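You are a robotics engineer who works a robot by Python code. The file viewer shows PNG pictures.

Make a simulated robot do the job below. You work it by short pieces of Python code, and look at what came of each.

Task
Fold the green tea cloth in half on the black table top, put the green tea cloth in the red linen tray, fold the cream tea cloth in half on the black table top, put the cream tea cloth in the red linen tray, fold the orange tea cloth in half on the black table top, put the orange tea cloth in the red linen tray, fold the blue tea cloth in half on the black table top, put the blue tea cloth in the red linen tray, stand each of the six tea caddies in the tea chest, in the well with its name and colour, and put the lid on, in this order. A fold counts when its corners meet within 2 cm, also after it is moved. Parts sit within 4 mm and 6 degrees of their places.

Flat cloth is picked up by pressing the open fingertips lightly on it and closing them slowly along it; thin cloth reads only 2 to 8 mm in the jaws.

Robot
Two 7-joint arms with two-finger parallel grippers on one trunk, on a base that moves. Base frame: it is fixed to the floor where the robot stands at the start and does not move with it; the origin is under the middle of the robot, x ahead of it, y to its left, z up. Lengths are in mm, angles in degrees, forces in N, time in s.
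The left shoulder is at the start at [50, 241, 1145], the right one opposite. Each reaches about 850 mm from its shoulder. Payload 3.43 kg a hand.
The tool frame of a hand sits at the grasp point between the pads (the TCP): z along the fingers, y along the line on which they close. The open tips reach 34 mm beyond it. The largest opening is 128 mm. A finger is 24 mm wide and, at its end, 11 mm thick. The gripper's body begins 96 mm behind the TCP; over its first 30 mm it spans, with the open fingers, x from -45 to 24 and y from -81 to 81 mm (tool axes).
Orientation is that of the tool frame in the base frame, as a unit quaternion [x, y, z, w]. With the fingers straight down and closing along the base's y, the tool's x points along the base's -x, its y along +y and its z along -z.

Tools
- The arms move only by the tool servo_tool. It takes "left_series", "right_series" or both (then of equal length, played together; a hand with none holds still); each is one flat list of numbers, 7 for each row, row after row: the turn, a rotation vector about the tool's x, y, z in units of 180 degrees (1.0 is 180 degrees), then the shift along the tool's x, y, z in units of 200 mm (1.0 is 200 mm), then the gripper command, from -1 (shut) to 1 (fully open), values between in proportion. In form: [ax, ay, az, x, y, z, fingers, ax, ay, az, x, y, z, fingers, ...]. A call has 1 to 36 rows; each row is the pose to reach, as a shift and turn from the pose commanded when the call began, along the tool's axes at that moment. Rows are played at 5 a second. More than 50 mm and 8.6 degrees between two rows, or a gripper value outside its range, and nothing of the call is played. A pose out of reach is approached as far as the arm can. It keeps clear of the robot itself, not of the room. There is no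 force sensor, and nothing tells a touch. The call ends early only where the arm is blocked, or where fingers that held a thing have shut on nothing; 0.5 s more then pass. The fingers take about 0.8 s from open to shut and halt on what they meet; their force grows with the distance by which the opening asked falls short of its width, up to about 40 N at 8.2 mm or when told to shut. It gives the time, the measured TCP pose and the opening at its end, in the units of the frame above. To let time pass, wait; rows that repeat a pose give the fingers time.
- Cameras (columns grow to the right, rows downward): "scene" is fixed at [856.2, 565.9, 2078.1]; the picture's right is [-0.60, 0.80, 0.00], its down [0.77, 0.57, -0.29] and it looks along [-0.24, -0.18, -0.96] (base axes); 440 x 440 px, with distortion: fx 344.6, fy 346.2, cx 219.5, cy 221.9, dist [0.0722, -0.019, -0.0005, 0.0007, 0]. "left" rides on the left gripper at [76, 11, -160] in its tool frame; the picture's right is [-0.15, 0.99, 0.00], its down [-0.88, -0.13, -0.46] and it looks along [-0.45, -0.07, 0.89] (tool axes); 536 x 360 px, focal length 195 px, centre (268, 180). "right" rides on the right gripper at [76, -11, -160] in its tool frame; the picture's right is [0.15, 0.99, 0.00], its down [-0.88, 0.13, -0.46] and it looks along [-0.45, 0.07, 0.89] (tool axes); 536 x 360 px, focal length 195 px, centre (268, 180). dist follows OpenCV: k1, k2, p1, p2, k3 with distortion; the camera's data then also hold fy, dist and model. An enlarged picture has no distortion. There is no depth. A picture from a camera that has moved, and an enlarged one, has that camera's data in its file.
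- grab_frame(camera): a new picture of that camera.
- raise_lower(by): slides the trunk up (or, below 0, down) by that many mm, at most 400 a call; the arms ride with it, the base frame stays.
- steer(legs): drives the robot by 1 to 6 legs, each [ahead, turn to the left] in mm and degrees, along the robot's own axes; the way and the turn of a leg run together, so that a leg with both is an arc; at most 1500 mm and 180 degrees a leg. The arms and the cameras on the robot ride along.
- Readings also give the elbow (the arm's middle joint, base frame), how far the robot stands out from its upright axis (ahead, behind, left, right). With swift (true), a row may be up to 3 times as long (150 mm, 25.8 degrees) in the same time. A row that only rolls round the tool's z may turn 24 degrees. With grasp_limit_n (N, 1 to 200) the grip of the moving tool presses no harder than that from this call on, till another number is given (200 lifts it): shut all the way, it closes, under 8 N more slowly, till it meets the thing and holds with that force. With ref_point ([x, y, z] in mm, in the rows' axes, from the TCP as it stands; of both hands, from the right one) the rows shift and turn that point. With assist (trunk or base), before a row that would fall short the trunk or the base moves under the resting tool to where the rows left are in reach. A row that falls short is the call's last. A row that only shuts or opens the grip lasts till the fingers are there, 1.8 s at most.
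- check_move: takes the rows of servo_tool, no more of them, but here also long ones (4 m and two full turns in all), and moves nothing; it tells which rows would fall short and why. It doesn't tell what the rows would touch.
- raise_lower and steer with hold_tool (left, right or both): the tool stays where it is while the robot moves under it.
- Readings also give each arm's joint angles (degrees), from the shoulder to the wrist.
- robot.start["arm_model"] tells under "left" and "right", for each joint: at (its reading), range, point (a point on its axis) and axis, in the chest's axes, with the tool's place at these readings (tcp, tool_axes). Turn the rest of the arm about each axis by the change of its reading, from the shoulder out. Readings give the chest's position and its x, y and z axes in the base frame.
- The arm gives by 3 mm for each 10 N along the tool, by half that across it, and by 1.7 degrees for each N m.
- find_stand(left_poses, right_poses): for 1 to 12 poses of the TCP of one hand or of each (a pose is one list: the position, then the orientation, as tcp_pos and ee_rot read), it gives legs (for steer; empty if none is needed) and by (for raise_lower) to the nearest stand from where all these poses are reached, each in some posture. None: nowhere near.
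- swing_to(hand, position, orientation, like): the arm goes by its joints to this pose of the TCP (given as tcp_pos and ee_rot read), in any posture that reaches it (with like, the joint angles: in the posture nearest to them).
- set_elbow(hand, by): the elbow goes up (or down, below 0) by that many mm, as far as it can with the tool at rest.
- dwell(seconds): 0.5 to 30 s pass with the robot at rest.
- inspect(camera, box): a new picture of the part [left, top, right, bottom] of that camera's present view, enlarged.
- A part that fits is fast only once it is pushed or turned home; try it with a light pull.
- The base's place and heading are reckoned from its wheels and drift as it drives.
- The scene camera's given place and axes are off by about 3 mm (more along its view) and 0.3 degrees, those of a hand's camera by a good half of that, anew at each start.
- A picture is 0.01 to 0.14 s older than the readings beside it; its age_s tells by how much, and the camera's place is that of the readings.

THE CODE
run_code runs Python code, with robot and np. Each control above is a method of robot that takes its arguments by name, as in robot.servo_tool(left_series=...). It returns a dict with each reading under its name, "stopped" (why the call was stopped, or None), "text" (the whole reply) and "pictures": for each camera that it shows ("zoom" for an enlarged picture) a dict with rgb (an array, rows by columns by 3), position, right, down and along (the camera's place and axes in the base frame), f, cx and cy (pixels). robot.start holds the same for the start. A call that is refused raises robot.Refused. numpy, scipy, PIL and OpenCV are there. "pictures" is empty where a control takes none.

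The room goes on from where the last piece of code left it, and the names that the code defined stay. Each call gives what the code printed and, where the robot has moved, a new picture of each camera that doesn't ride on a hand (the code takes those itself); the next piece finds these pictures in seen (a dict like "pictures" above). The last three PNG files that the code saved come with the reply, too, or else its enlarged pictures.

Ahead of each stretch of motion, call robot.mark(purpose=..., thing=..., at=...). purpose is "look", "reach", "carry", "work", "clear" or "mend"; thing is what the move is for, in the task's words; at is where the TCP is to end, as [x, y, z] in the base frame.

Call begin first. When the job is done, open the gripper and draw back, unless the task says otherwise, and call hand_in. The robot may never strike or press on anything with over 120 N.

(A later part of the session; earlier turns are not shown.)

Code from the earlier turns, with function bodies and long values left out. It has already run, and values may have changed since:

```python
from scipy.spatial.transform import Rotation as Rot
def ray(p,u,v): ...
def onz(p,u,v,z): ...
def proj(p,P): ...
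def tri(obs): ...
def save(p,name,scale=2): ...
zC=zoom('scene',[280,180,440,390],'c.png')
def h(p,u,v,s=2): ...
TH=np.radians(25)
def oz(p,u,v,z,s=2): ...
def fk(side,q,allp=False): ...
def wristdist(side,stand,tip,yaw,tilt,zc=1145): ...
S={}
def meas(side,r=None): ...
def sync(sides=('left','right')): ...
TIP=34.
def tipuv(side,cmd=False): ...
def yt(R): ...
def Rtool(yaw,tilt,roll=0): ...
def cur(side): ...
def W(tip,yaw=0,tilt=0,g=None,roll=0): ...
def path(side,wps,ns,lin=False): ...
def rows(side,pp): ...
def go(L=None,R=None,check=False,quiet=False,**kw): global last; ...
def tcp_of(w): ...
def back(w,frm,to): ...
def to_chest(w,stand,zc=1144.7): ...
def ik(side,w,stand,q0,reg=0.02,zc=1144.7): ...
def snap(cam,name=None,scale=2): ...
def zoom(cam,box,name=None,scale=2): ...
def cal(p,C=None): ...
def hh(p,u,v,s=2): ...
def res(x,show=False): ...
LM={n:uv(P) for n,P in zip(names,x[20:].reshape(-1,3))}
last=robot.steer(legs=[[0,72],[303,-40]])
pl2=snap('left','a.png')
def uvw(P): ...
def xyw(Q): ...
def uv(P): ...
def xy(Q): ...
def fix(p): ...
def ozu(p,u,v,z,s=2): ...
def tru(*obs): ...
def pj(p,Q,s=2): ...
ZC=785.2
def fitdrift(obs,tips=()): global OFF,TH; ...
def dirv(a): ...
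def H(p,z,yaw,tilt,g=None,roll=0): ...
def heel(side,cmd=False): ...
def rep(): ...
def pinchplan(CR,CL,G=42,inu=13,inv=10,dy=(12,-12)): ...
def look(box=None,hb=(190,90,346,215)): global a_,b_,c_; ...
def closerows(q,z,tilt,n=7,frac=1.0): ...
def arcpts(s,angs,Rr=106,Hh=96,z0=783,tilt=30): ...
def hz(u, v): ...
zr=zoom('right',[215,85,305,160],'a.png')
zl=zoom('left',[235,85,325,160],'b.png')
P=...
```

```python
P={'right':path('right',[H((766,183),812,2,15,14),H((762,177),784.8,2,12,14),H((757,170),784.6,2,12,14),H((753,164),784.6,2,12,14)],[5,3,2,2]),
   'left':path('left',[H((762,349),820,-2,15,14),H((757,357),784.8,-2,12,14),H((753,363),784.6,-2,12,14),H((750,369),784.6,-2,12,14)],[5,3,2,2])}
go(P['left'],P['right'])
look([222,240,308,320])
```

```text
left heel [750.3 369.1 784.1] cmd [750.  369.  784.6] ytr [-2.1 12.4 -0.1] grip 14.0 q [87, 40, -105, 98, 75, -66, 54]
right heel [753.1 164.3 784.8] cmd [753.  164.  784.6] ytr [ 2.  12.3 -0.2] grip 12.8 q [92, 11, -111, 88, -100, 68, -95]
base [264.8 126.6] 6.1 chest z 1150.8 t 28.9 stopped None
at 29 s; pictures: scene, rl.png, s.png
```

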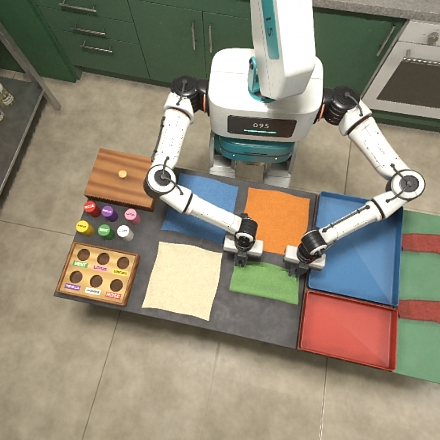

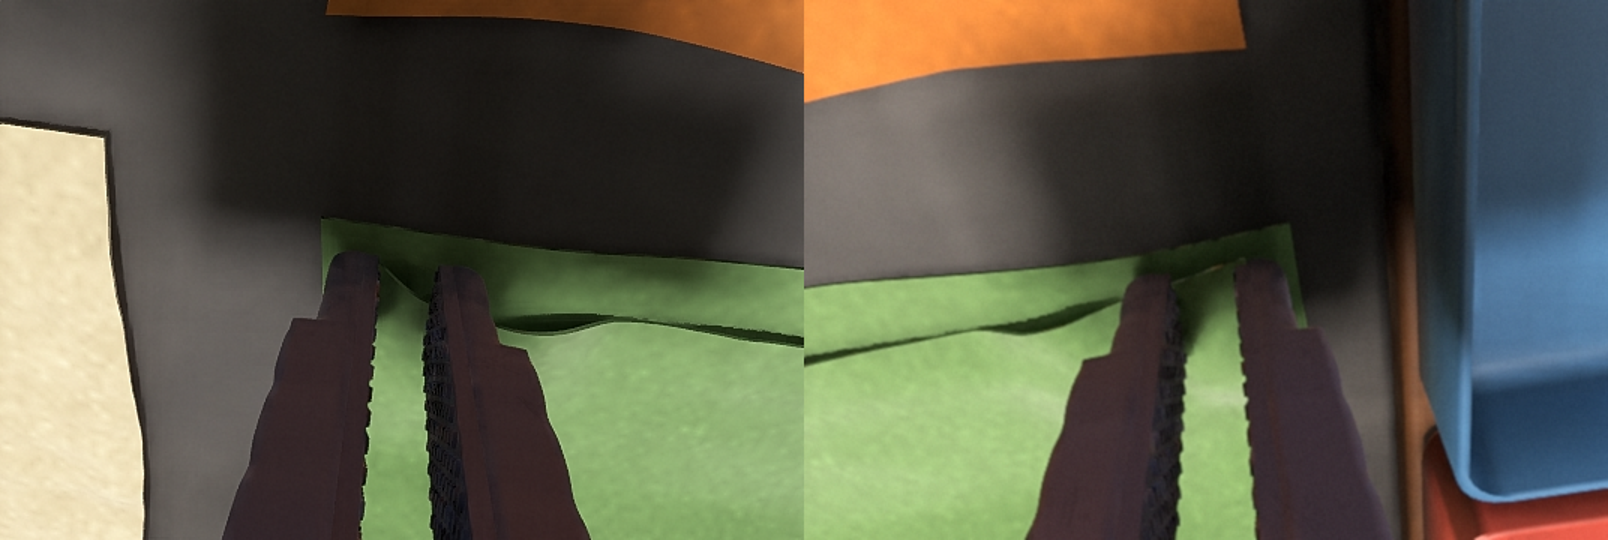

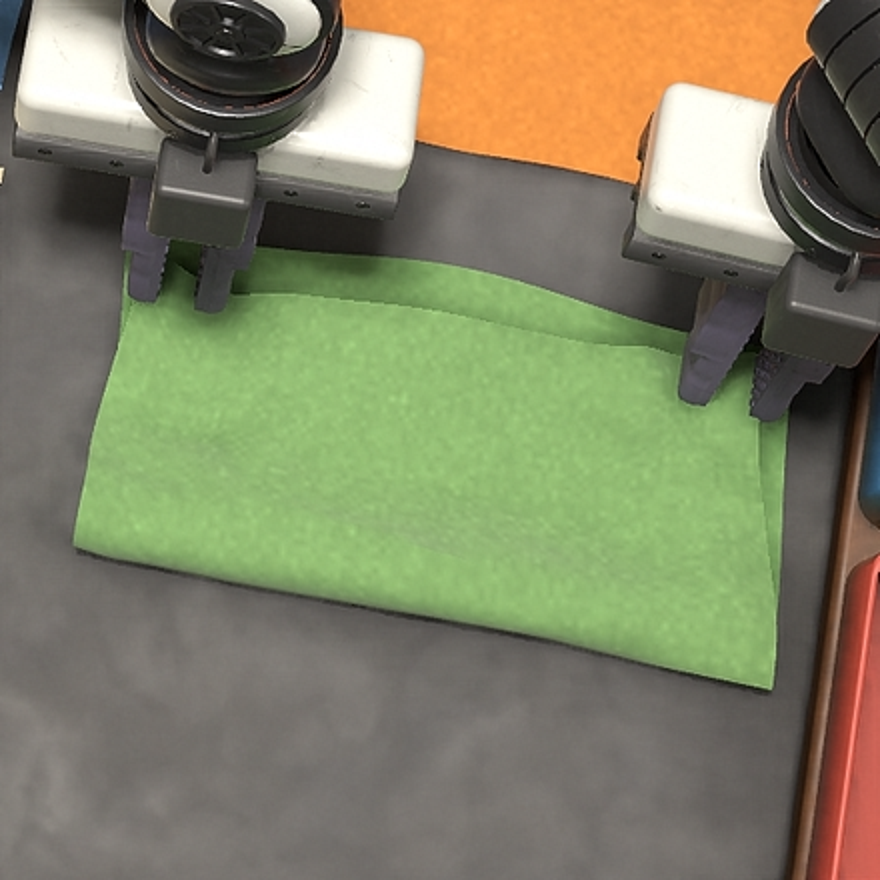

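```python
P={'right':path('right',[H((762,167),793,2,12,0),H((771,168),789,2,12,0),H((771,168),782.5,2,12,0),H((760,150),782.5,2,12,0)],[2,1,2,5],lin=True),
   'left':path('left',[H((759,368),793,-2,12,0),H((767,367),789,-2,12,0),H((767,367),782.5,-2,12,0),H((757,385),782.5,-2,12,0)],[2,1,2,5],lin=True)}
robot.mark(purpose='work',thing='green tea cloth',at=tcp_of(P['right'][-1]))
go(P['left'],P['right'])
look([222,240,308,320])
```

```text
left heel [758.  385.1 782.6] cmd [757.  385.  782.5] ytr [-2.1 12.3 -0.2] grip 0.0 q [86, 42, -104, 96, 76, -66, 50]
right heel [760.2 150.6 783. ] cmd [760.  150.  782.5] ytr [ 2.  11.9 -0.1] grip 0.0 q [92, 13, -112, 88, -100, 67, -97]
base [264.7 126.6] 6.1 chest z 1150.8 t 31.4 stopped None
at 31 s; pictures: scene, rl.png, s.png
```

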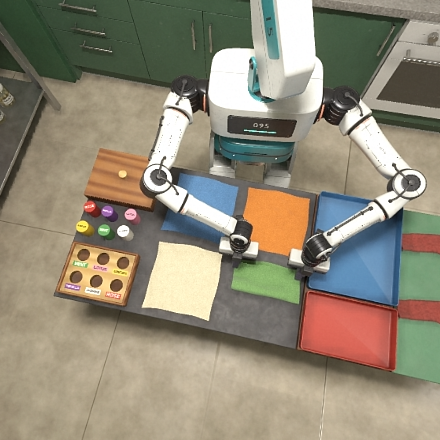

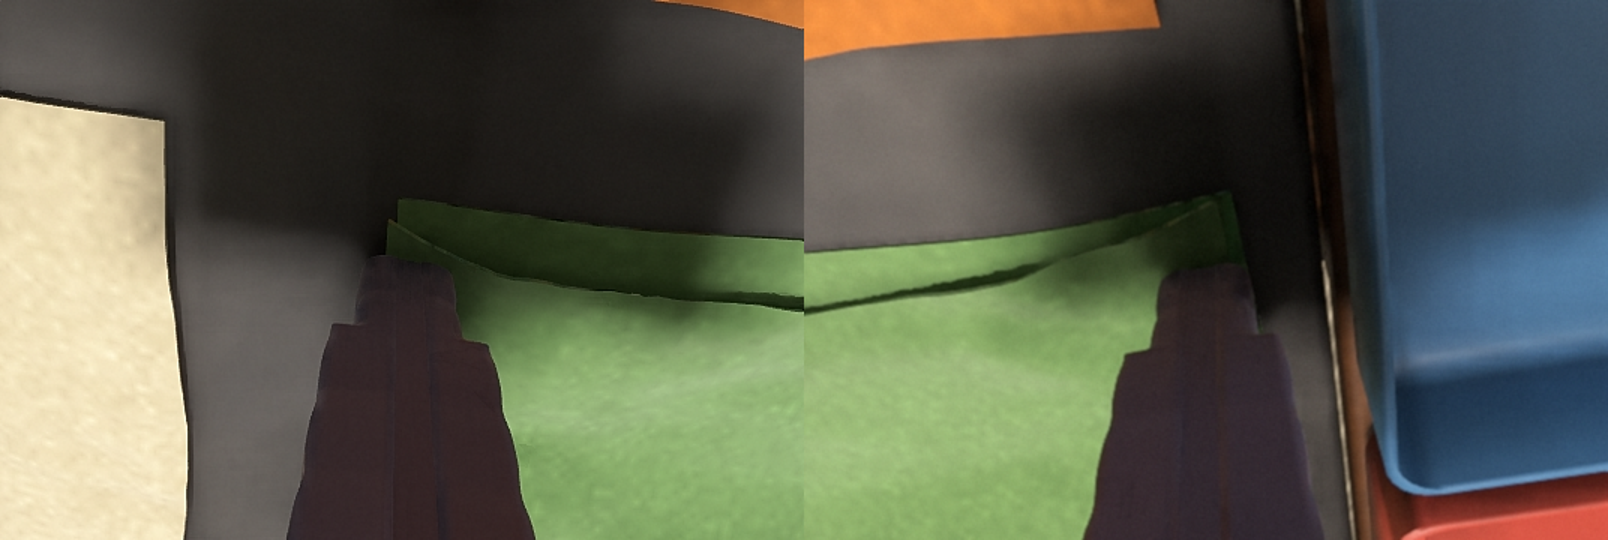

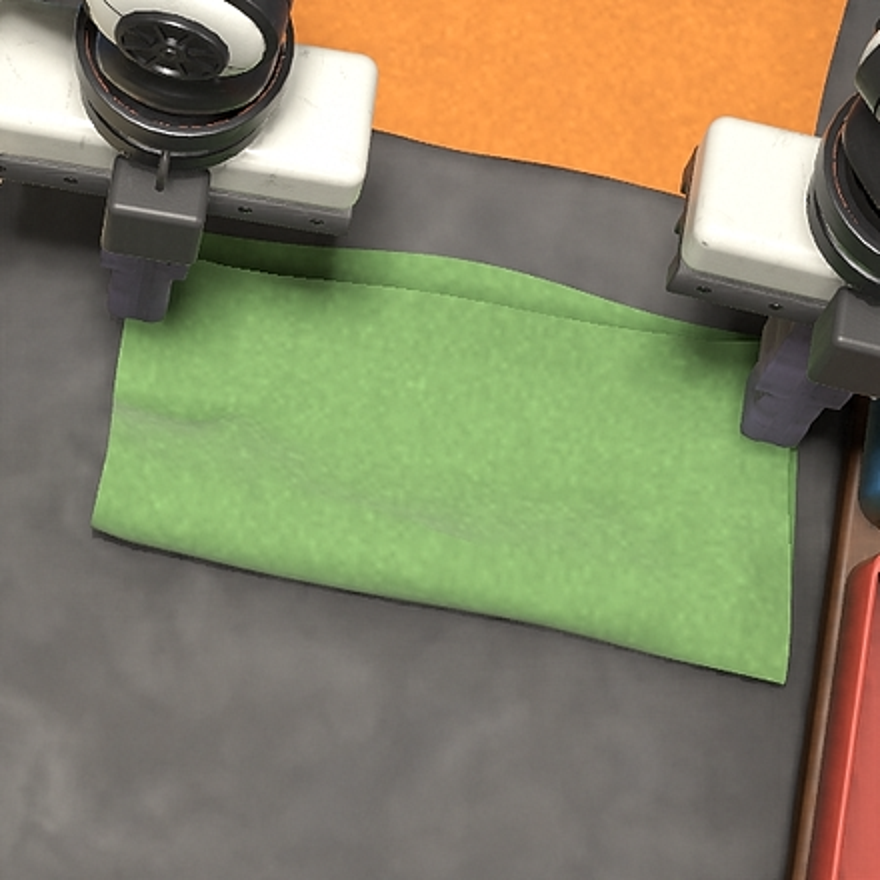

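```python
P={'right':path('right',[H((761,151),797,2,15,0),H((765,170),806,4,27,38),H((770,185),797,5,38,38)],[2,2,3]),
   'left':path('left',[H((758,384),797,-2,15,0),H((764,367),806,2,27,38),H((770,353),797,5,38,38)],[2,2,3])}
robot.mark(purpose='reach',thing='green tea cloth',at=tcp_of(P['right'][-1]))
go(P['left'],P['right'])
look([222,240,308,320])
pl4=snap('left','a.png')
```

```text
left heel [770.6 353.1 797. ] cmd [770. 353. 797.] ytr [ 5.  37.9  0.2] grip 38.0 q [82, 44, -107, 116, 34, -67, 89]
right heel [769.4 185.5 797.4] cmd [770. 185. 797.] ytr [ 4.9 37.8  0.1] grip 38.0 q [94, 6, -119, 102, -132, 71, -66]
base [264.8 126.6] 6.1 chest z 1152.0 t 33.2 stopped None
at 33 s; pictures: scene, rl.png, s.png, a.png
```

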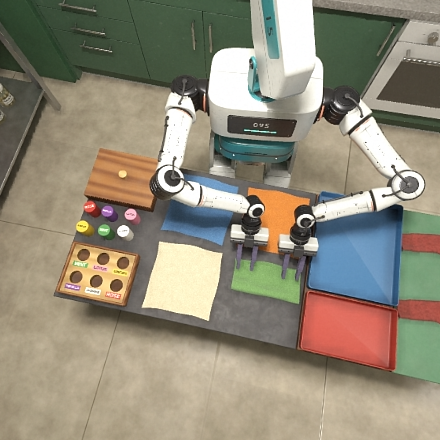

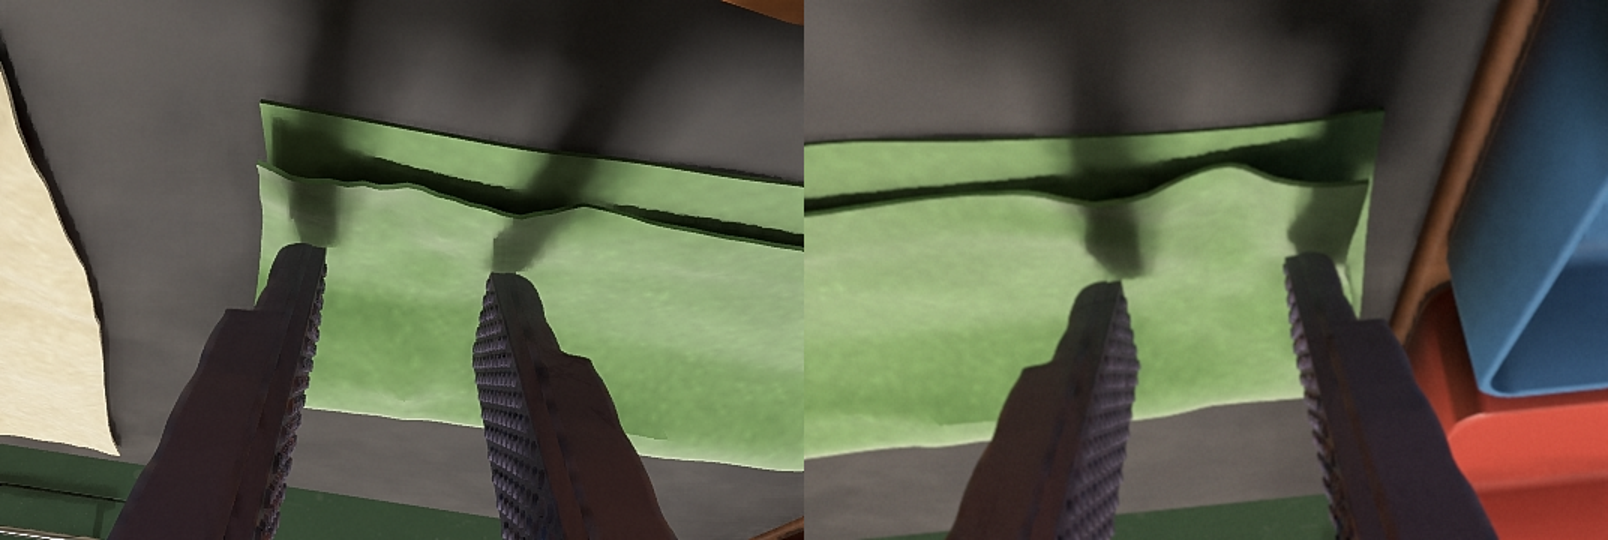

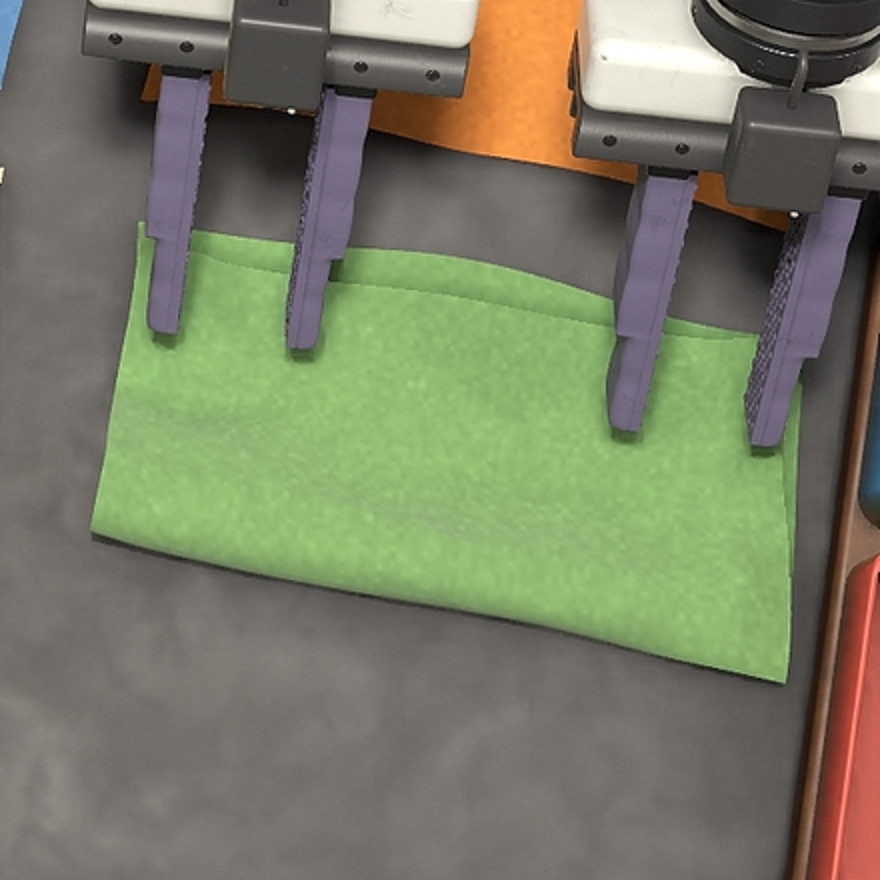

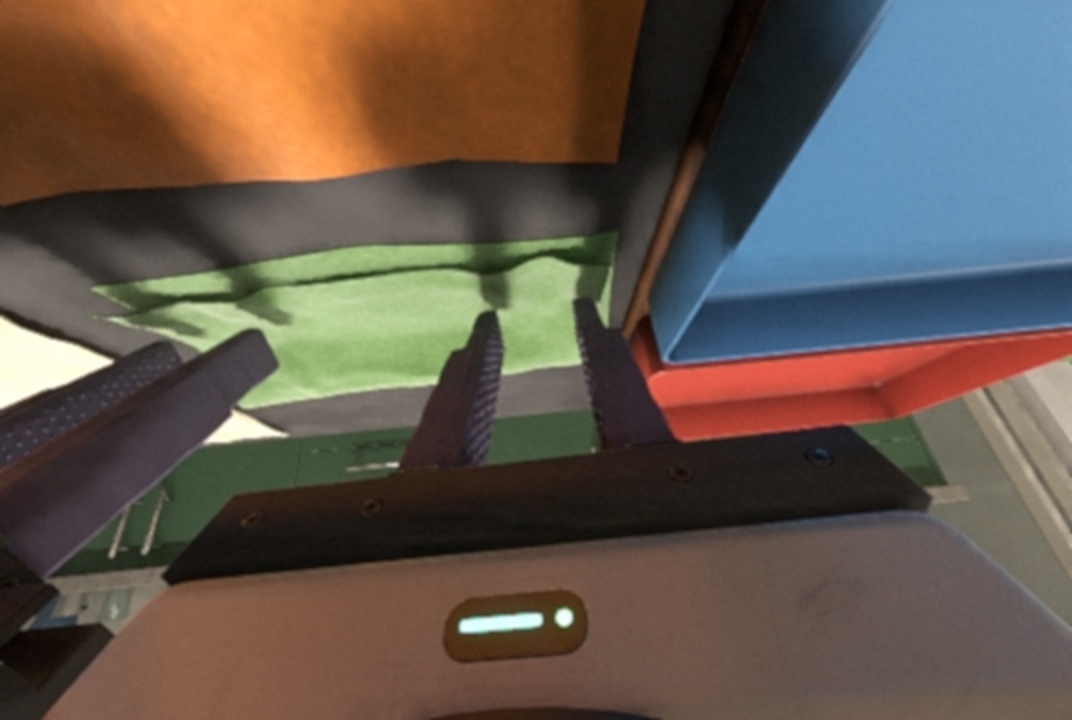

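```python
pr4=snap('right','a.png')
print('R top',tru(hz(257,163),(pl4,94,317)),'R low',tru(hz(260,101),(pl4,91,288)))
print('blue rim',tru((pl4,667,361),(zC,338,449),(pl2,612,26)))
print('L low',ozu(*hz(1383,112),784),'L top',[ozu(*hz(1368,181),z) for z in (790,795,800)])
print('fold ends',ozu(c_,92,532,792),ozu(c_,785,682,792))
```

```text
R top (array([750.9, 147.7, 793.2]), [0.7744821464044279, 0.7744821464043437]) R low (array([746.3, 146.1, 780.1]), [0.5667160112815864, 0.5667160112815796])
blue rim (array([800.8, 424.7, 823.5]), [0.671790277769671, 1.0618829999324388, 0.6829827603775237])
L low [737.9 394.6 784. ] L top [array([752.7, 392.5, 790. ]), array([746.3, 390.7, 795. ]), array([739.9, 388.9, 800. ])]
fold ends [862.9 151.3 792. ] [864.9 401.8 792. ]
at 33 s; pictures: a.png
```

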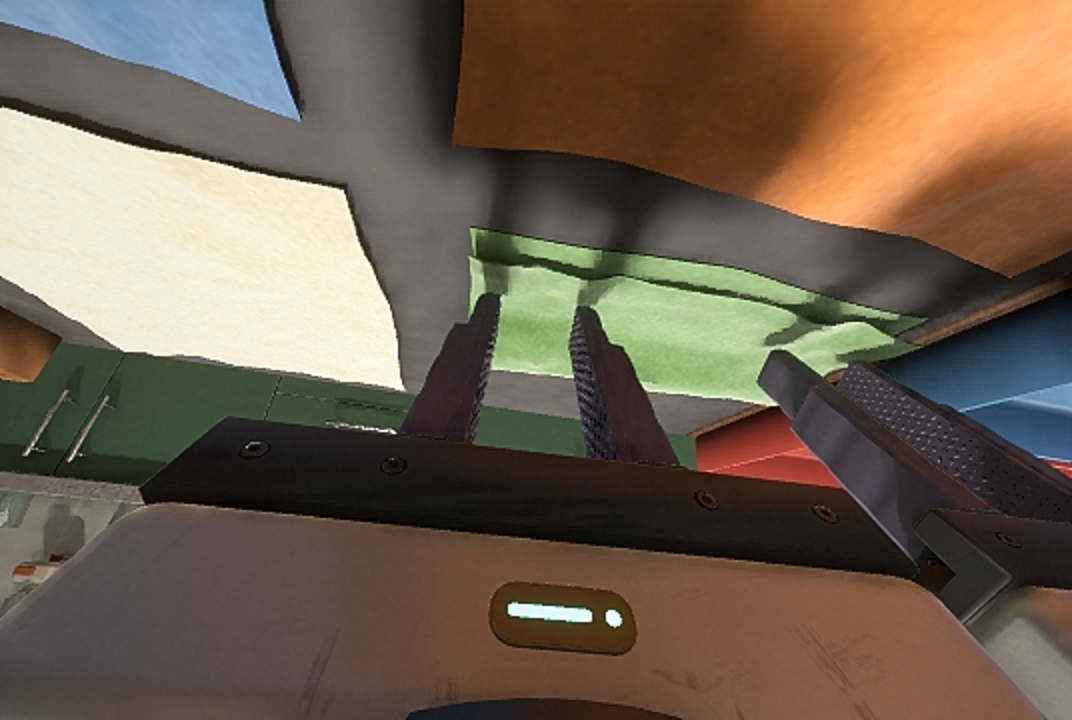

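```python
print('L top',tru(hz(1368,181),(pr4,921,346)),'L low',tru(hz(1383,112),(pr4,927,319)))
```

```text
L top (array([743.9, 390. , 797.1]), [0.1401641501932856, 0.14016415019334563]) L low (array([740.4, 395.5, 781.4]), [0.18781295215487606, 0.18781295215485602])
at 33 s; pictures: none, as the robot has not moved
```

```python
pp={'right':dict(yaw=5,c=dirv(95),p=np.array([771.,185]),G=38),'left':dict(yaw=5,c=-dirv(95),p=np.array([766.,353]),G=38)}
ZP=781.5
P={s:np.vstack([path(s,[H(pp[s]['p'],ZP,5,38,38)],[3]),[H(pp[s]['p'],ZP,5,38,38)],closerows(pp[s],ZP,38,6)]) for s in pp}
robot.mark(purpose='reach',thing='green tea cloth',at=tcp_of(P['right'][-1]))
go(P['left'],P['right'])
look([222,240,308,320])
```

```text
left heel [767.4 336.6 782.7] cmd [767.4 336.6 781.5] ytr [ 4.9 38.5  0.3] grip 2.4 q [79, 40, -107, 115, 31, -69, 92]
right heel [769.2 201.3 783. ] cmd [769.6 201.4 781.5] ytr [ 4.9 38.2 -0.1] grip 1.6 q [92, 3, -120, 98, -133, 71, -66]
base [264.8 126.6] 6.1 chest z 1152.0 t 36.2 stopped None
at 36 s; pictures: scene, rl.png, s.png
```

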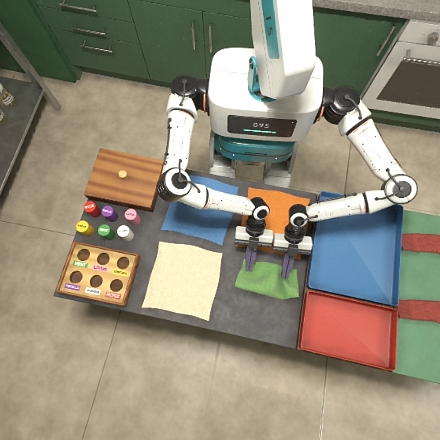

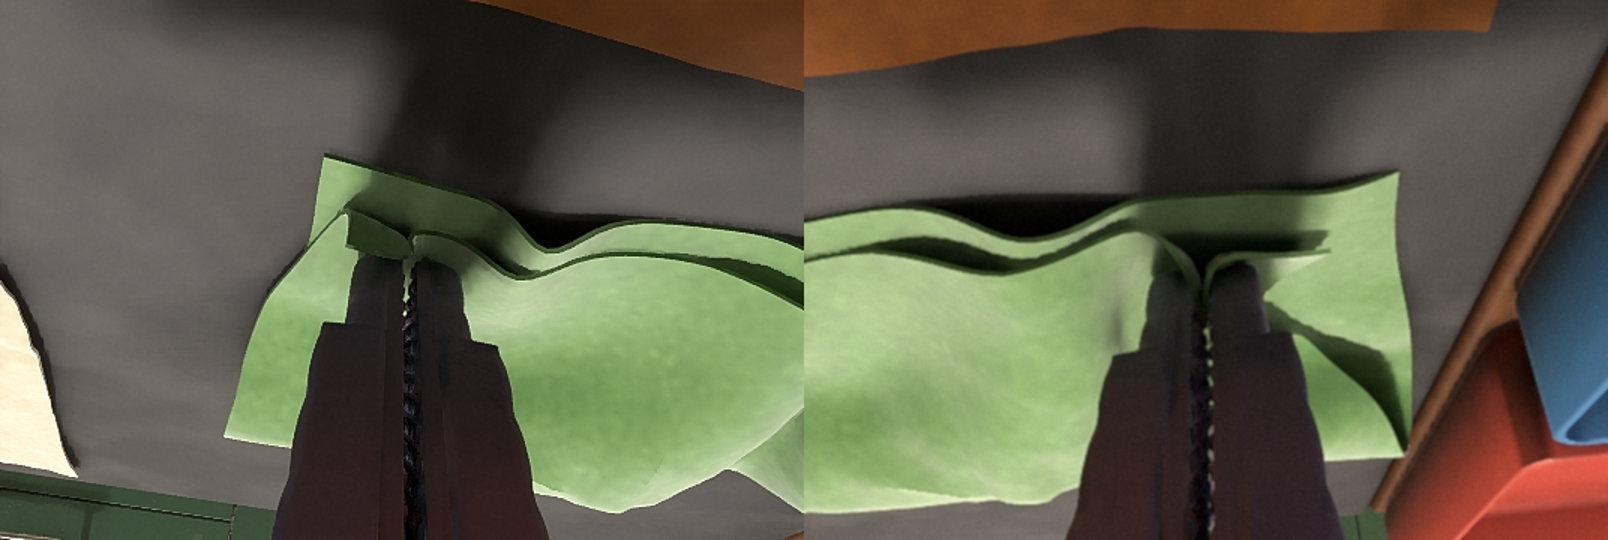

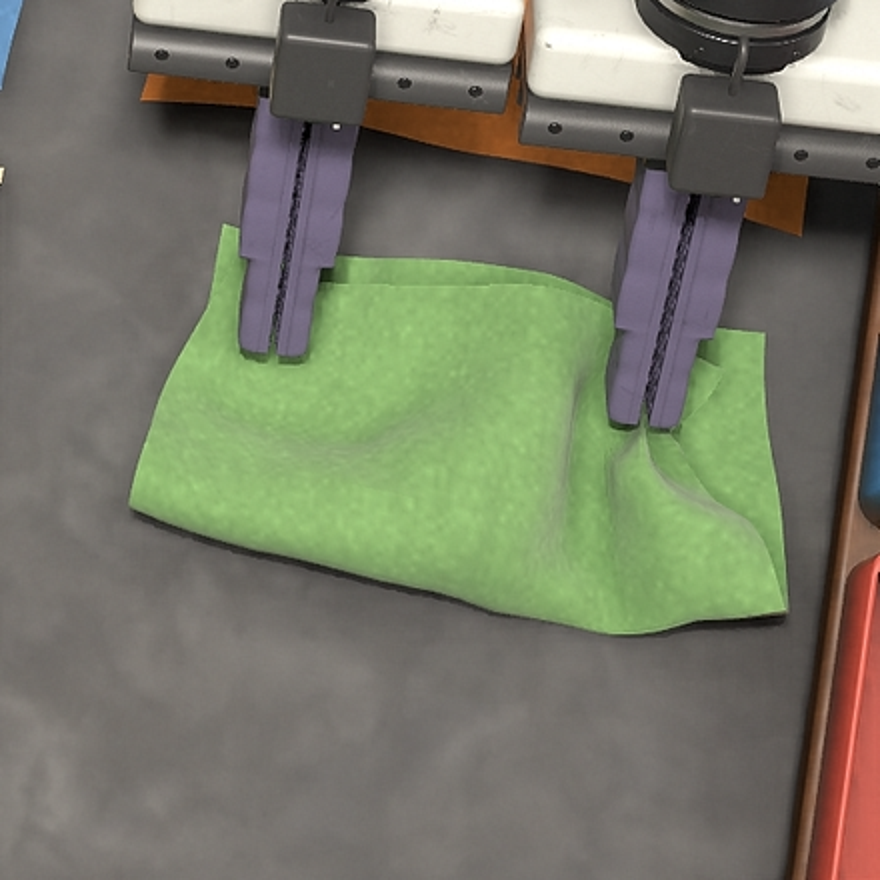

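```python
def openrows(q,z,tilt,pre=9,G=32):
    p0=q['p']+q['c']*(q['G']-5)/2; out=[H(p0-q['c']*pre*k/2,z,q['yaw'],tilt,0) for k in (1,2)]
    gs=np.r_[np.linspace(8,G,5),G]; gl=np.r_[3,gs[:-1]]
    out+=[H(p0-q['c']*(pre+(l-3)/2),z,q['yaw'],tilt,g) for g,l in zip(gs,gl)]
    return np.array(out)
P={s:openrows(pp[s],781.8,38) for s in pp}
for s in P:
    w=P[s][-1].copy(); P[s]=np.vstack([P[s],w,w+[0,0,12,0,0,0,0],w+[0,0,30,0,-4,0,0]])
robot.mark(purpose='mend',thing='green tea cloth',at=tcp_of(P['right'][-1]))
go(P['left'],P['right'])
look([222,240,308,320],hb=(170,70,366,200))
```

```text
left heel [765.7 359.8 812.1] cmd [764.9 359.9 812.4] ytr [ 5.1 34.2 -0. ] grip 32.0 q [86, 45, -106, 116, 43, -67, 84]
right heel [771.4 177.9 813.1] cmd [771.1 178.  812.4] ytr [ 5.  34.1  0.3] grip 32.0 q [97, 9, -118, 103, -125, 69, -72]
base [264.8 126.6] 6.1 chest z 1151.5 t 39.8 stopped None
at 40 s; pictures: scene, rl.png, s.png
```

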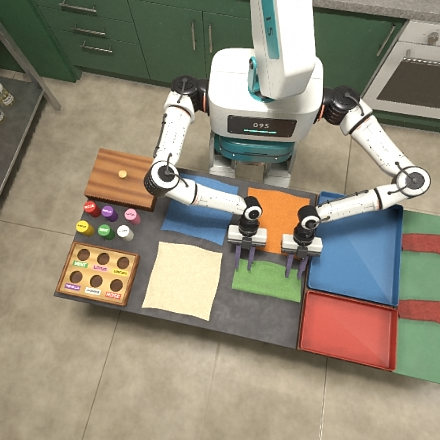

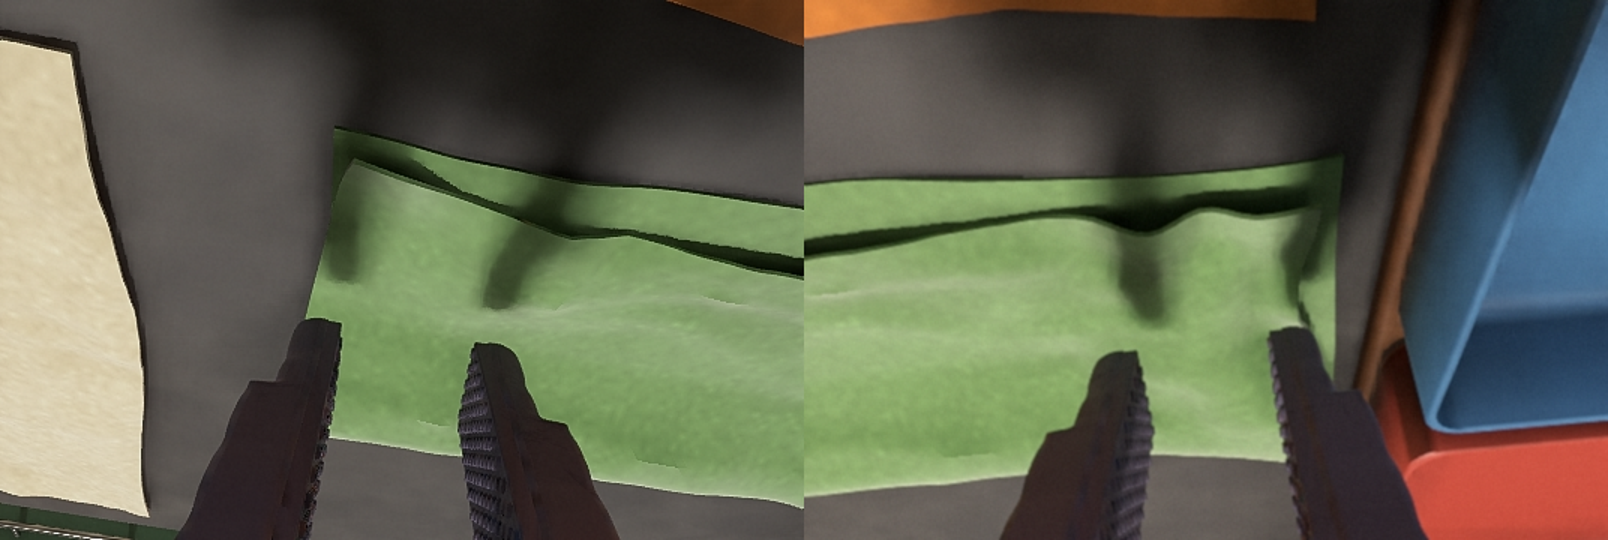

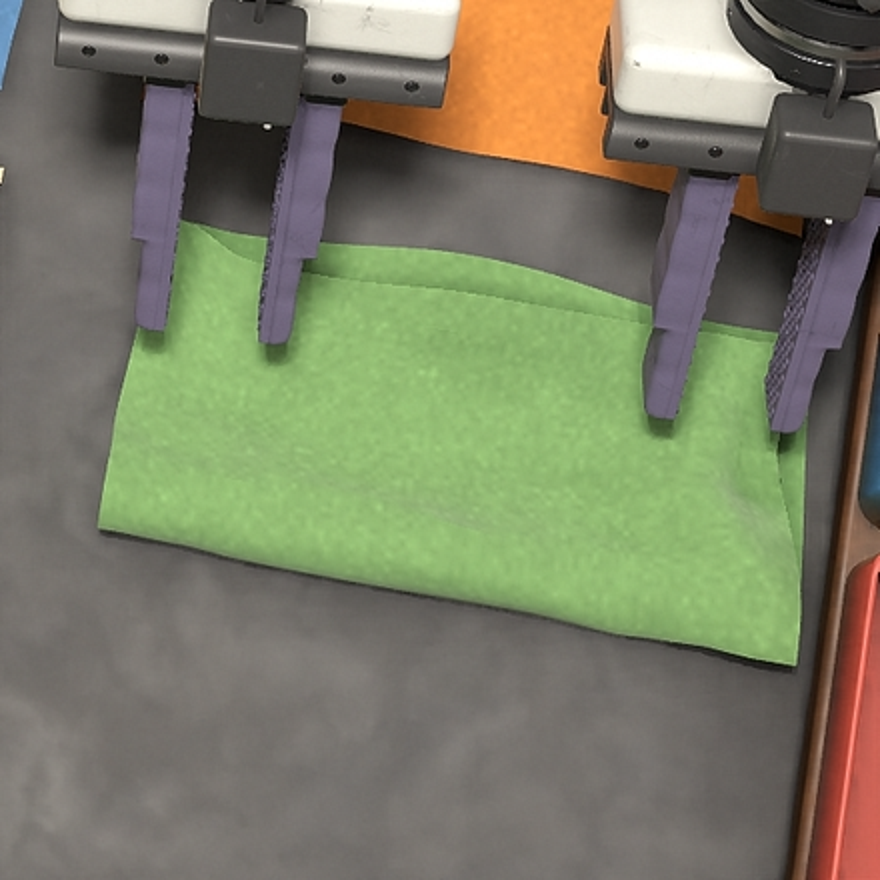

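```python
pl4=snap('left','a.png'); pr4=snap('right','b.png')
fR=ozu(c_,99,528,790); fL=ozu(c_,796,665,790); print('fold',fR,fL,[ozu(c_,u,v,790) for u,v in [(200,549),(450,596),(700,648)]])
print('low',ozu(*hz(334,128),782),ozu(*hz(1343,156),782))
qn={s:np.array(last[s+'_joint angles']) for s in S}
def chain(side,items,q=None,zc=1150):
    q=qn[side] if q is None else q
    for name,w,stand in items:
        q,e,el=ik(side,w,stand,q,zc=zc); print(side,name,q.round().astype(int).tolist(),'err',round(e,1),'wrist',round(np.linalg.norm(fk(side,q,True)[2][5]-fk(side,q,True)[2][1])))
    return q
def Wv(tip,yaw,lean,out,g=None):
    """fingers close along the table's u; lean: sideways, out: pointing away from the robot"""
    Rz=Rot.from_euler('z',np.degrees(TH),degrees=True)
    R=(Rz*Rot.from_euler('y',-out,degrees=True)*Rz.inv()).as_matrix()@Rtool(yaw,lean)
    e=yt(R); return W(tip,e[0],e[1],g,e[2])
stA=(264.8,126.6,6.1); stT=(264.8,126.6,25)
for side,v,vt,yaw,lean in (('right',185,485,90,22),('left',370,670,90,10),('left',370,670,-90,0),('right',185,485,-90,-22)):
    chain(side,[('mid',W((820,v,830),yaw/2,20),stA),('grasp',Wv((845,v,785),yaw,lean,0),stA),('lift',Wv((845,v,930),yaw,lean,20),stA),('start',Wv((960,vt,875),yaw,lean,50),stT),('end',Wv((880,vt,805),yaw,lean,40),stT)])
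```

```text
fold [860.8 153.5 790. ] [858.  405.2 790. ] [array([860.8, 190.5, 790. ]), array([859., 281., 790.]), array([859.1, 371. , 790. ])]
low [741.1 151.3 782. ] [738.  398.1 782. ]
right mid [92, 18, -105, 85, -98, 59, -148] err 0.0 wrist 477
right grasp [108, 7, -144, 91, -90, 15, -172] err 98.9 wrist 456
right lift [128, 9, -142, 101, -90, 19, -172] err 46.8 wrist 418
right start [95, -17, -147, 39, -100, 31, -169] err 0.0 wrist 589
right end [95, -18, -146, 50, -102, 32, -158] err 0.0 wrist 570
left mid [86, 28, -96, 85, 67, -85, 100] err 0.0 wrist 475
left grasp [80, 14, -90, 51, 75, -87, 122] err 0.0 wrist 567
left lift [90, 31, -84, 87, 68, -91, 141] err 0.0 wrist 469
left start [79, 4, -70, 8, 82, -32, 66] err 2.7 wrist 611
left end [72, 23, -79, 44, 65, -41, 94] err 0.0 wrist 580
left mid [81, 44, -88, 86, 87, -65, -10] err 0.0 wrist 475
left grasp [82, 20, -94, 53, 88, -80, -63] err 0.0 wrist 564
left lift [93, 37, -89, 88, 78, -79, -44] err 0.0 wrist 465
left start [79, 7, -68, 8, 99, -37, -132] err 18.7 wrist 611
left end [73, 21, -77, 30, 92, -42, -114] err 0.0 wrist 600
right mid [90, -7, -104, 58, -101, 87, -62] err 0.0 wrist 552
right grasp [76, 14, -87, 58, -86, 66, -44] err 0.0 wrist 552
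right lift [88, 25, -85, 90, -102, 67, -22] err 0.0 wrist 461
right start [81, -8, -100, 39, -139, 46, -2] err 0.0 wrist 589
right end [77, -6, -100, 50, -138, 52, 5] err 0.0 wrist 570
at 40 s; pictures: a.png, b.png
```

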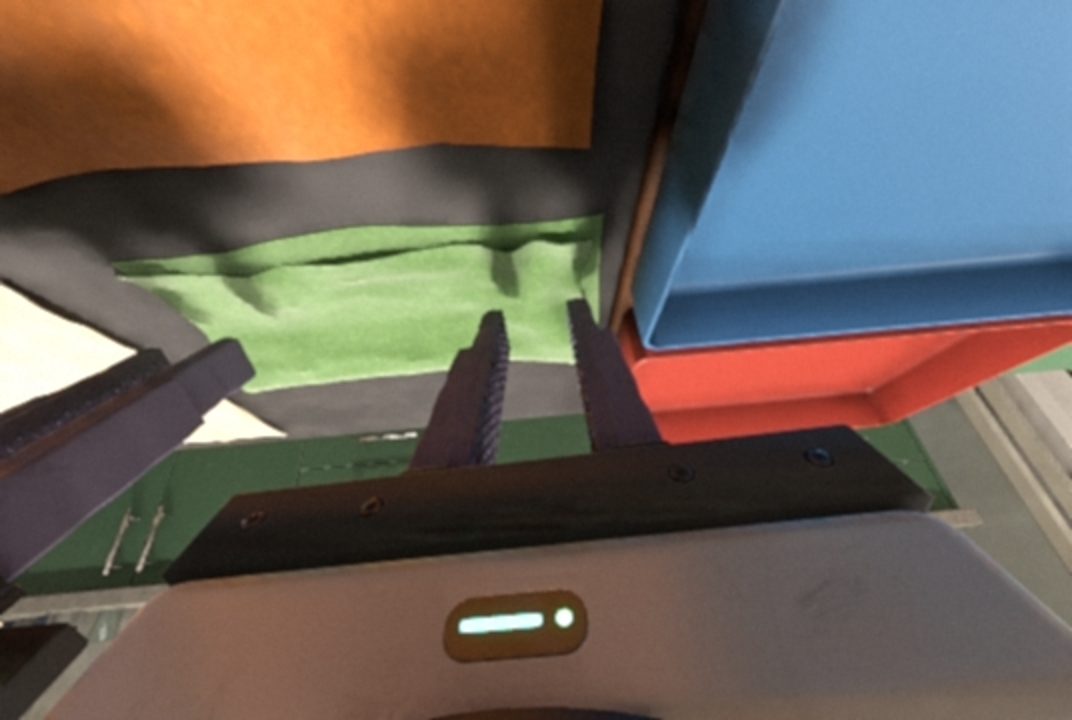

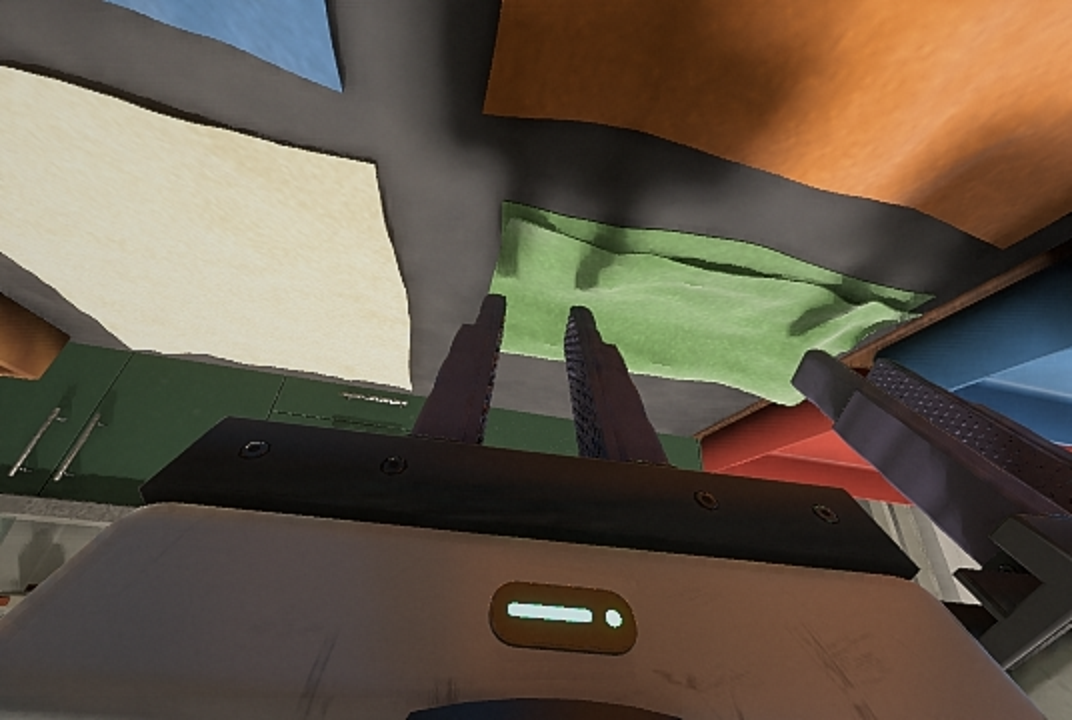

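```python
from scipy.spatial import cKDTree
def boxpts(x,y,z,d=8):
    g=np.array(np.meshgrid(*[np.linspace(a,b,max(2,int(abs(b-a)/d)+1)) for a,b in (x,y,z)])).reshape(3,-1).T; return g
def handpts(side,g):
    sy=11 if side=='left' else -11; yb=max(66,g/2+19)
    ang=np.linspace(0,2*np.pi,20,endpoint=False)
    cyl=[np.c_[r*np.cos(ang),r*np.sin(ang),np.full(20,z)] for z,r in [(-155,42),(-170,45),(-185,45),(-200,45),(-220,52),(-240,55),(-260,52),(-280,35)]]
    return np.vstack([boxpts((-12,12),(g/2,g/2+12),(34,2),5),boxpts((-12,12),(-g/2-12,-g/2),(34,2),5),boxpts((-15,15),(g/2,g/2+19),(2,-96)),boxpts((-15,15),(-g/2-19,-g/2),(2,-96)),
        boxpts((-24,24),(-yb,yb),(-96,-126)),boxpts((-24,24),(-66,66),(-126,-150)),boxpts((-45,-24),(-16,16),(-96,-130)),boxpts((45,94),(sy-17,sy+17),(-142,-182))]+cyl)
RZ=lambda: Rot.from_euler('z',-TH).as_matrix()
def cloud(side,w):
    R=RZ()@Rtool(*w[3:6]); return (handpts(side,w[6])-[0,0,TIP])@R.T+w[:3]
def env():
    o=[]
    for u0,u1,v0,v1 in ((812,1015,420,729),(420,804,421,735)):
        o+=[boxpts((u0,u1),(v0,v0+4),(790,824),6),boxpts((u0,u1),(v1-4,v1),(790,824),6),boxpts((u0,u0+4),(v0,v1),(790,824),6),boxpts((u1-4,u1),(v0,v1),(790,824),6)]
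    o+=[boxpts((424,630),(-475,-211),(790,835)),boxpts((512,540),(-357,-329),(835,862)),boxpts((812,1000),(-462,-211),(790,824))]
    o+=[boxpts((LM[n][0]-20,LM[n][0]+20),(LM[n][1]-20,LM[n][1]+20),(790,848)) for n in ('lotus','perilla','jasmine','rose','ginger','mint')]
    return cKDTree(np.vstack(o))
ENV=env()
def clear(PL=None,PR=None):
    n=len(PL if PL is not None else PR); out=[]
    for i in range(n):
        a=cloud('left',PL[i] if PL is not None else cur('left')); b=cloud('right',PR[i] if PR is not None else cur('right'))
        out.append([cKDTree(a).query(b)[0].min(),ENV.query(a)[0].min(),ENV.query(b)[0].min(),min(a[:,2].min(),b[:,2].min())])
    out=np.array(out); print('min hand-hand, left-room, right-room, lowest z:',out.min(0),'rows',out.argmin(0))
def V(u,v,z,lean,out=0,g=None,yaw=-90):
    """lowest edge of the tips at z; lean>0: wrist toward -v"""
    w=Wv((u,v,z),yaw,-lean if yaw<0 else lean,out,g); w[2]+=11.5*abs(np.sin(np.radians(lean))); return w
G=46; vR,vL=197,362; uR,uL=860.5+5-24,859+5-24
P={'right':path('right',[W((810,188,845),-45,12,G,0),V(uR,vR,803,10,-1.5,G)],[7,7]),'left':path('left',[W((808,368,845),-45,15,G,0),V(uL,vL,803,4,-1.5,G)],[7,7])}
clear(P['left'],P['right']); go(P['left'],P['right'],check=True)
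for hd in (21,23,25):
    stT=(264.8,126.6,hd)
    chain('right',[('start',V(962,487,875,24,52),stT),('end',V(885,487,805,22,40),stT)],q=[81,-8,-100,39,-139,46,-2])
    chain('left',[('start',V(962,652,875,14,52),stT),('end',V(885,652,805,10,40),stT)],q=[79,7,-68,30,99,-37,-132])
```

```text
min hand-hand, left-room, right-room, lowest z: [ 42.3  23.  192.3 802. ] rows [ 2  3  5 13]
left 14 rows, max step [11.7  7.9]
right 14 rows, max step [11.1  8.1]
every row is in reach
right start [80, -15, -100, 29, -139, 40, -7] err 0.0 wrist 600
right end [76, -14, -99, 39, -135, 48, -2] err 0.0 wrist 588
left start [73, 21, -73, 42, 49, -35, -72] err 0.0 wrist 584
left end [69, 31, -74, 55, 57, -44, -77] err 0.0 wrist 560
right start [81, -10, -101, 36, -141, 43, -3] err 0.0 wrist 592
right end [77, -10, -100, 44, -136, 50, 1] err 0.0 wrist 581
left start [75, 16, -77, 36, 55, -33, -75] err 0.0 wrist 592
left end [71, 27, -79, 51, 60, -42, -78] err 0.0 wrist 568
right start [81, -6, -101, 42, -143, 45, 1] err 0.0 wrist 584
right end [77, -6, -100, 48, -137, 51, 4] err 0.0 wrist 573
left start [77, 11, -82, 29, 62, -30, -80] err 0.0 wrist 600
left end [74, 23, -84, 46, 65, -40, -80] err 0.0 wrist 576
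at 40 s; pictures: scene
```

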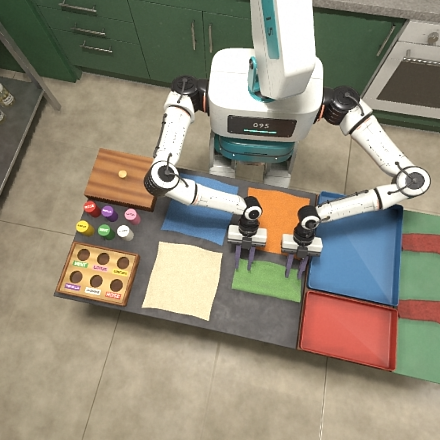

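```python
robot.mark(purpose='reach',thing='green tea cloth',at=tcp_of(P['right'][-1]))
go(P['left'],P['right'])
look([222,240,308,320],hb=(150,60,386,215))
```

```text
left heel [840.3 373.6 804.6] cmd [840.  373.5 804.6] ytr [-90.1  -3.9  -1.5] grip 44.0 q [89, 15, -106, 51, 97, -80, -61]
right heel [840.9 208.6 807.3] cmd [841.6 208.3 807. ] ytr [-90.4 -10.2  -1.4] grip 44.8 q [84, 3, -95, 47, -83, 75, -41]
base [264.7 126.6] 6.1 chest z 1150.3 t 43.2 stopped None
at 43 s; pictures: scene, rl.png, s.png
```

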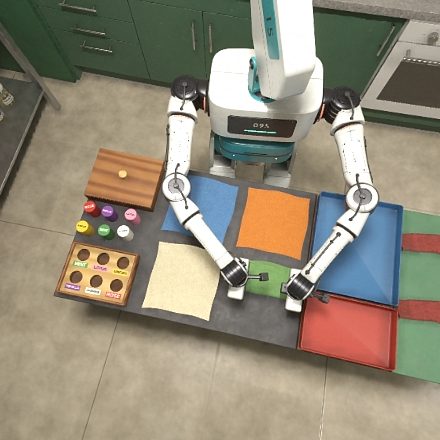

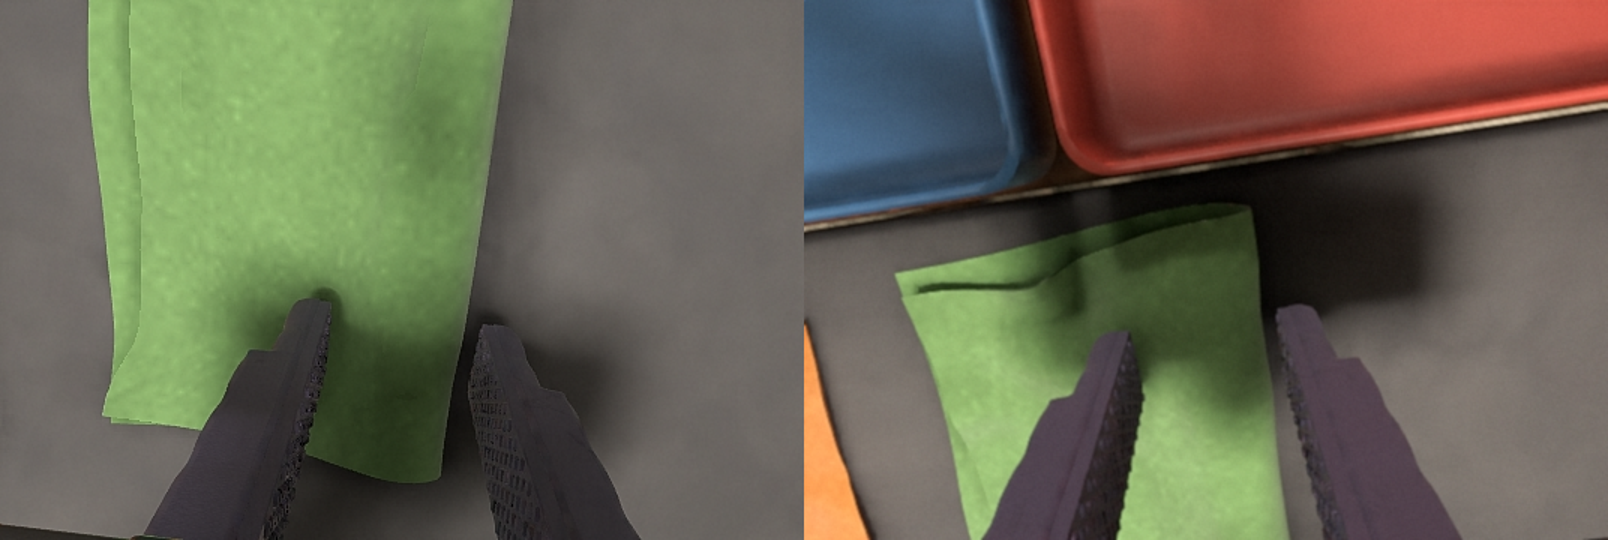

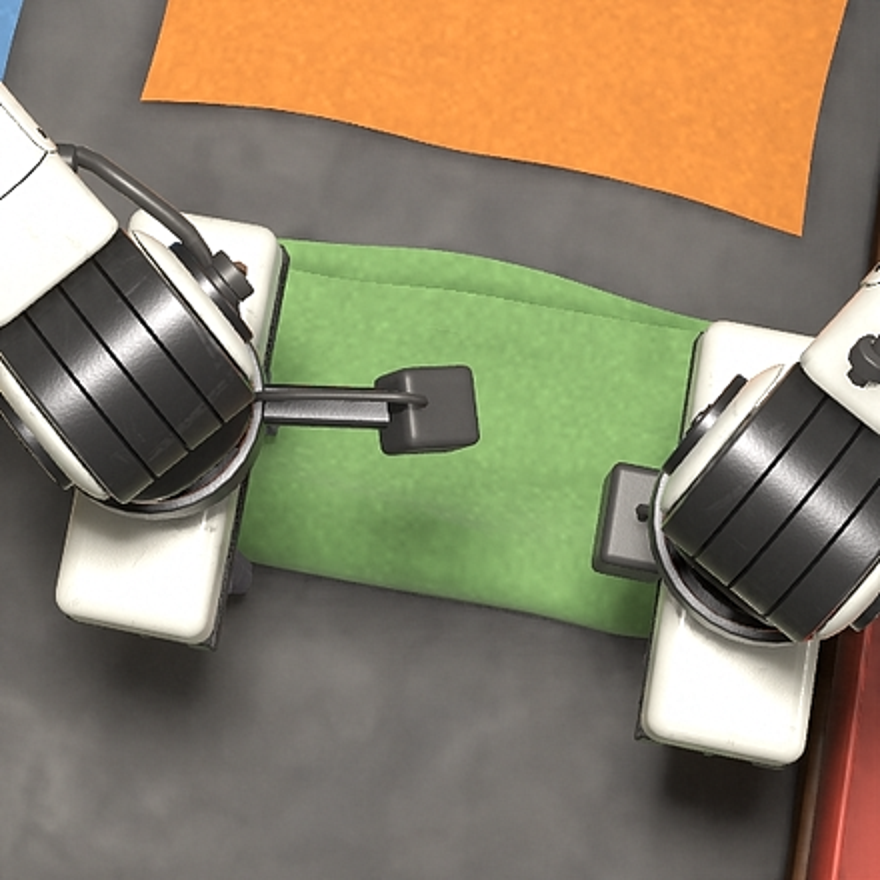

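```python
def foldpinch(side,u,v,lean,G,z=781.2,n=7,down=3,frac=1.0):
    a=path(side,[V(u,v,z,lean,-1.5,G)],[down]); gs=np.r_[np.linspace(G,0,n+1)[1:],0]; gl=np.r_[G,np.maximum(gs[:-1],6)]
    return np.vstack([a,[V(u-frac*(G-l)/2,v,z,lean,-1.5,g) for g,l in zip(gs,gl)]])
P={'right':foldpinch('right',uR+1,vR,10,46),'left':foldpinch('left',uL+1,vL,4,46)}
robot.mark(purpose='reach',thing='green tea cloth',at=tcp_of(P['right'][-1]))
go(P['left'],P['right'])
look([222,240,308,320],hb=(150,60,386,215))
```

```text
left heel [821.9 373.3 784.2] cmd [821.  373.5 782.8] ytr [-90.1  -4.3  -1.2] grip 8.0 q [88, 18, -108, 58, 96, -77, -56]
right heel [822.8 208.7 786.3] cmd [822.6 208.3 785.2] ytr [-90.3 -10.2  -1.4] grip 2.4 q [82, 5, -96, 53, -85, 72, -37]
base [264.8 126.5] 6.1 chest z 1151.2 t 50.9 stopped None
at 51 s; pictures: scene, rl.png, s.png
```

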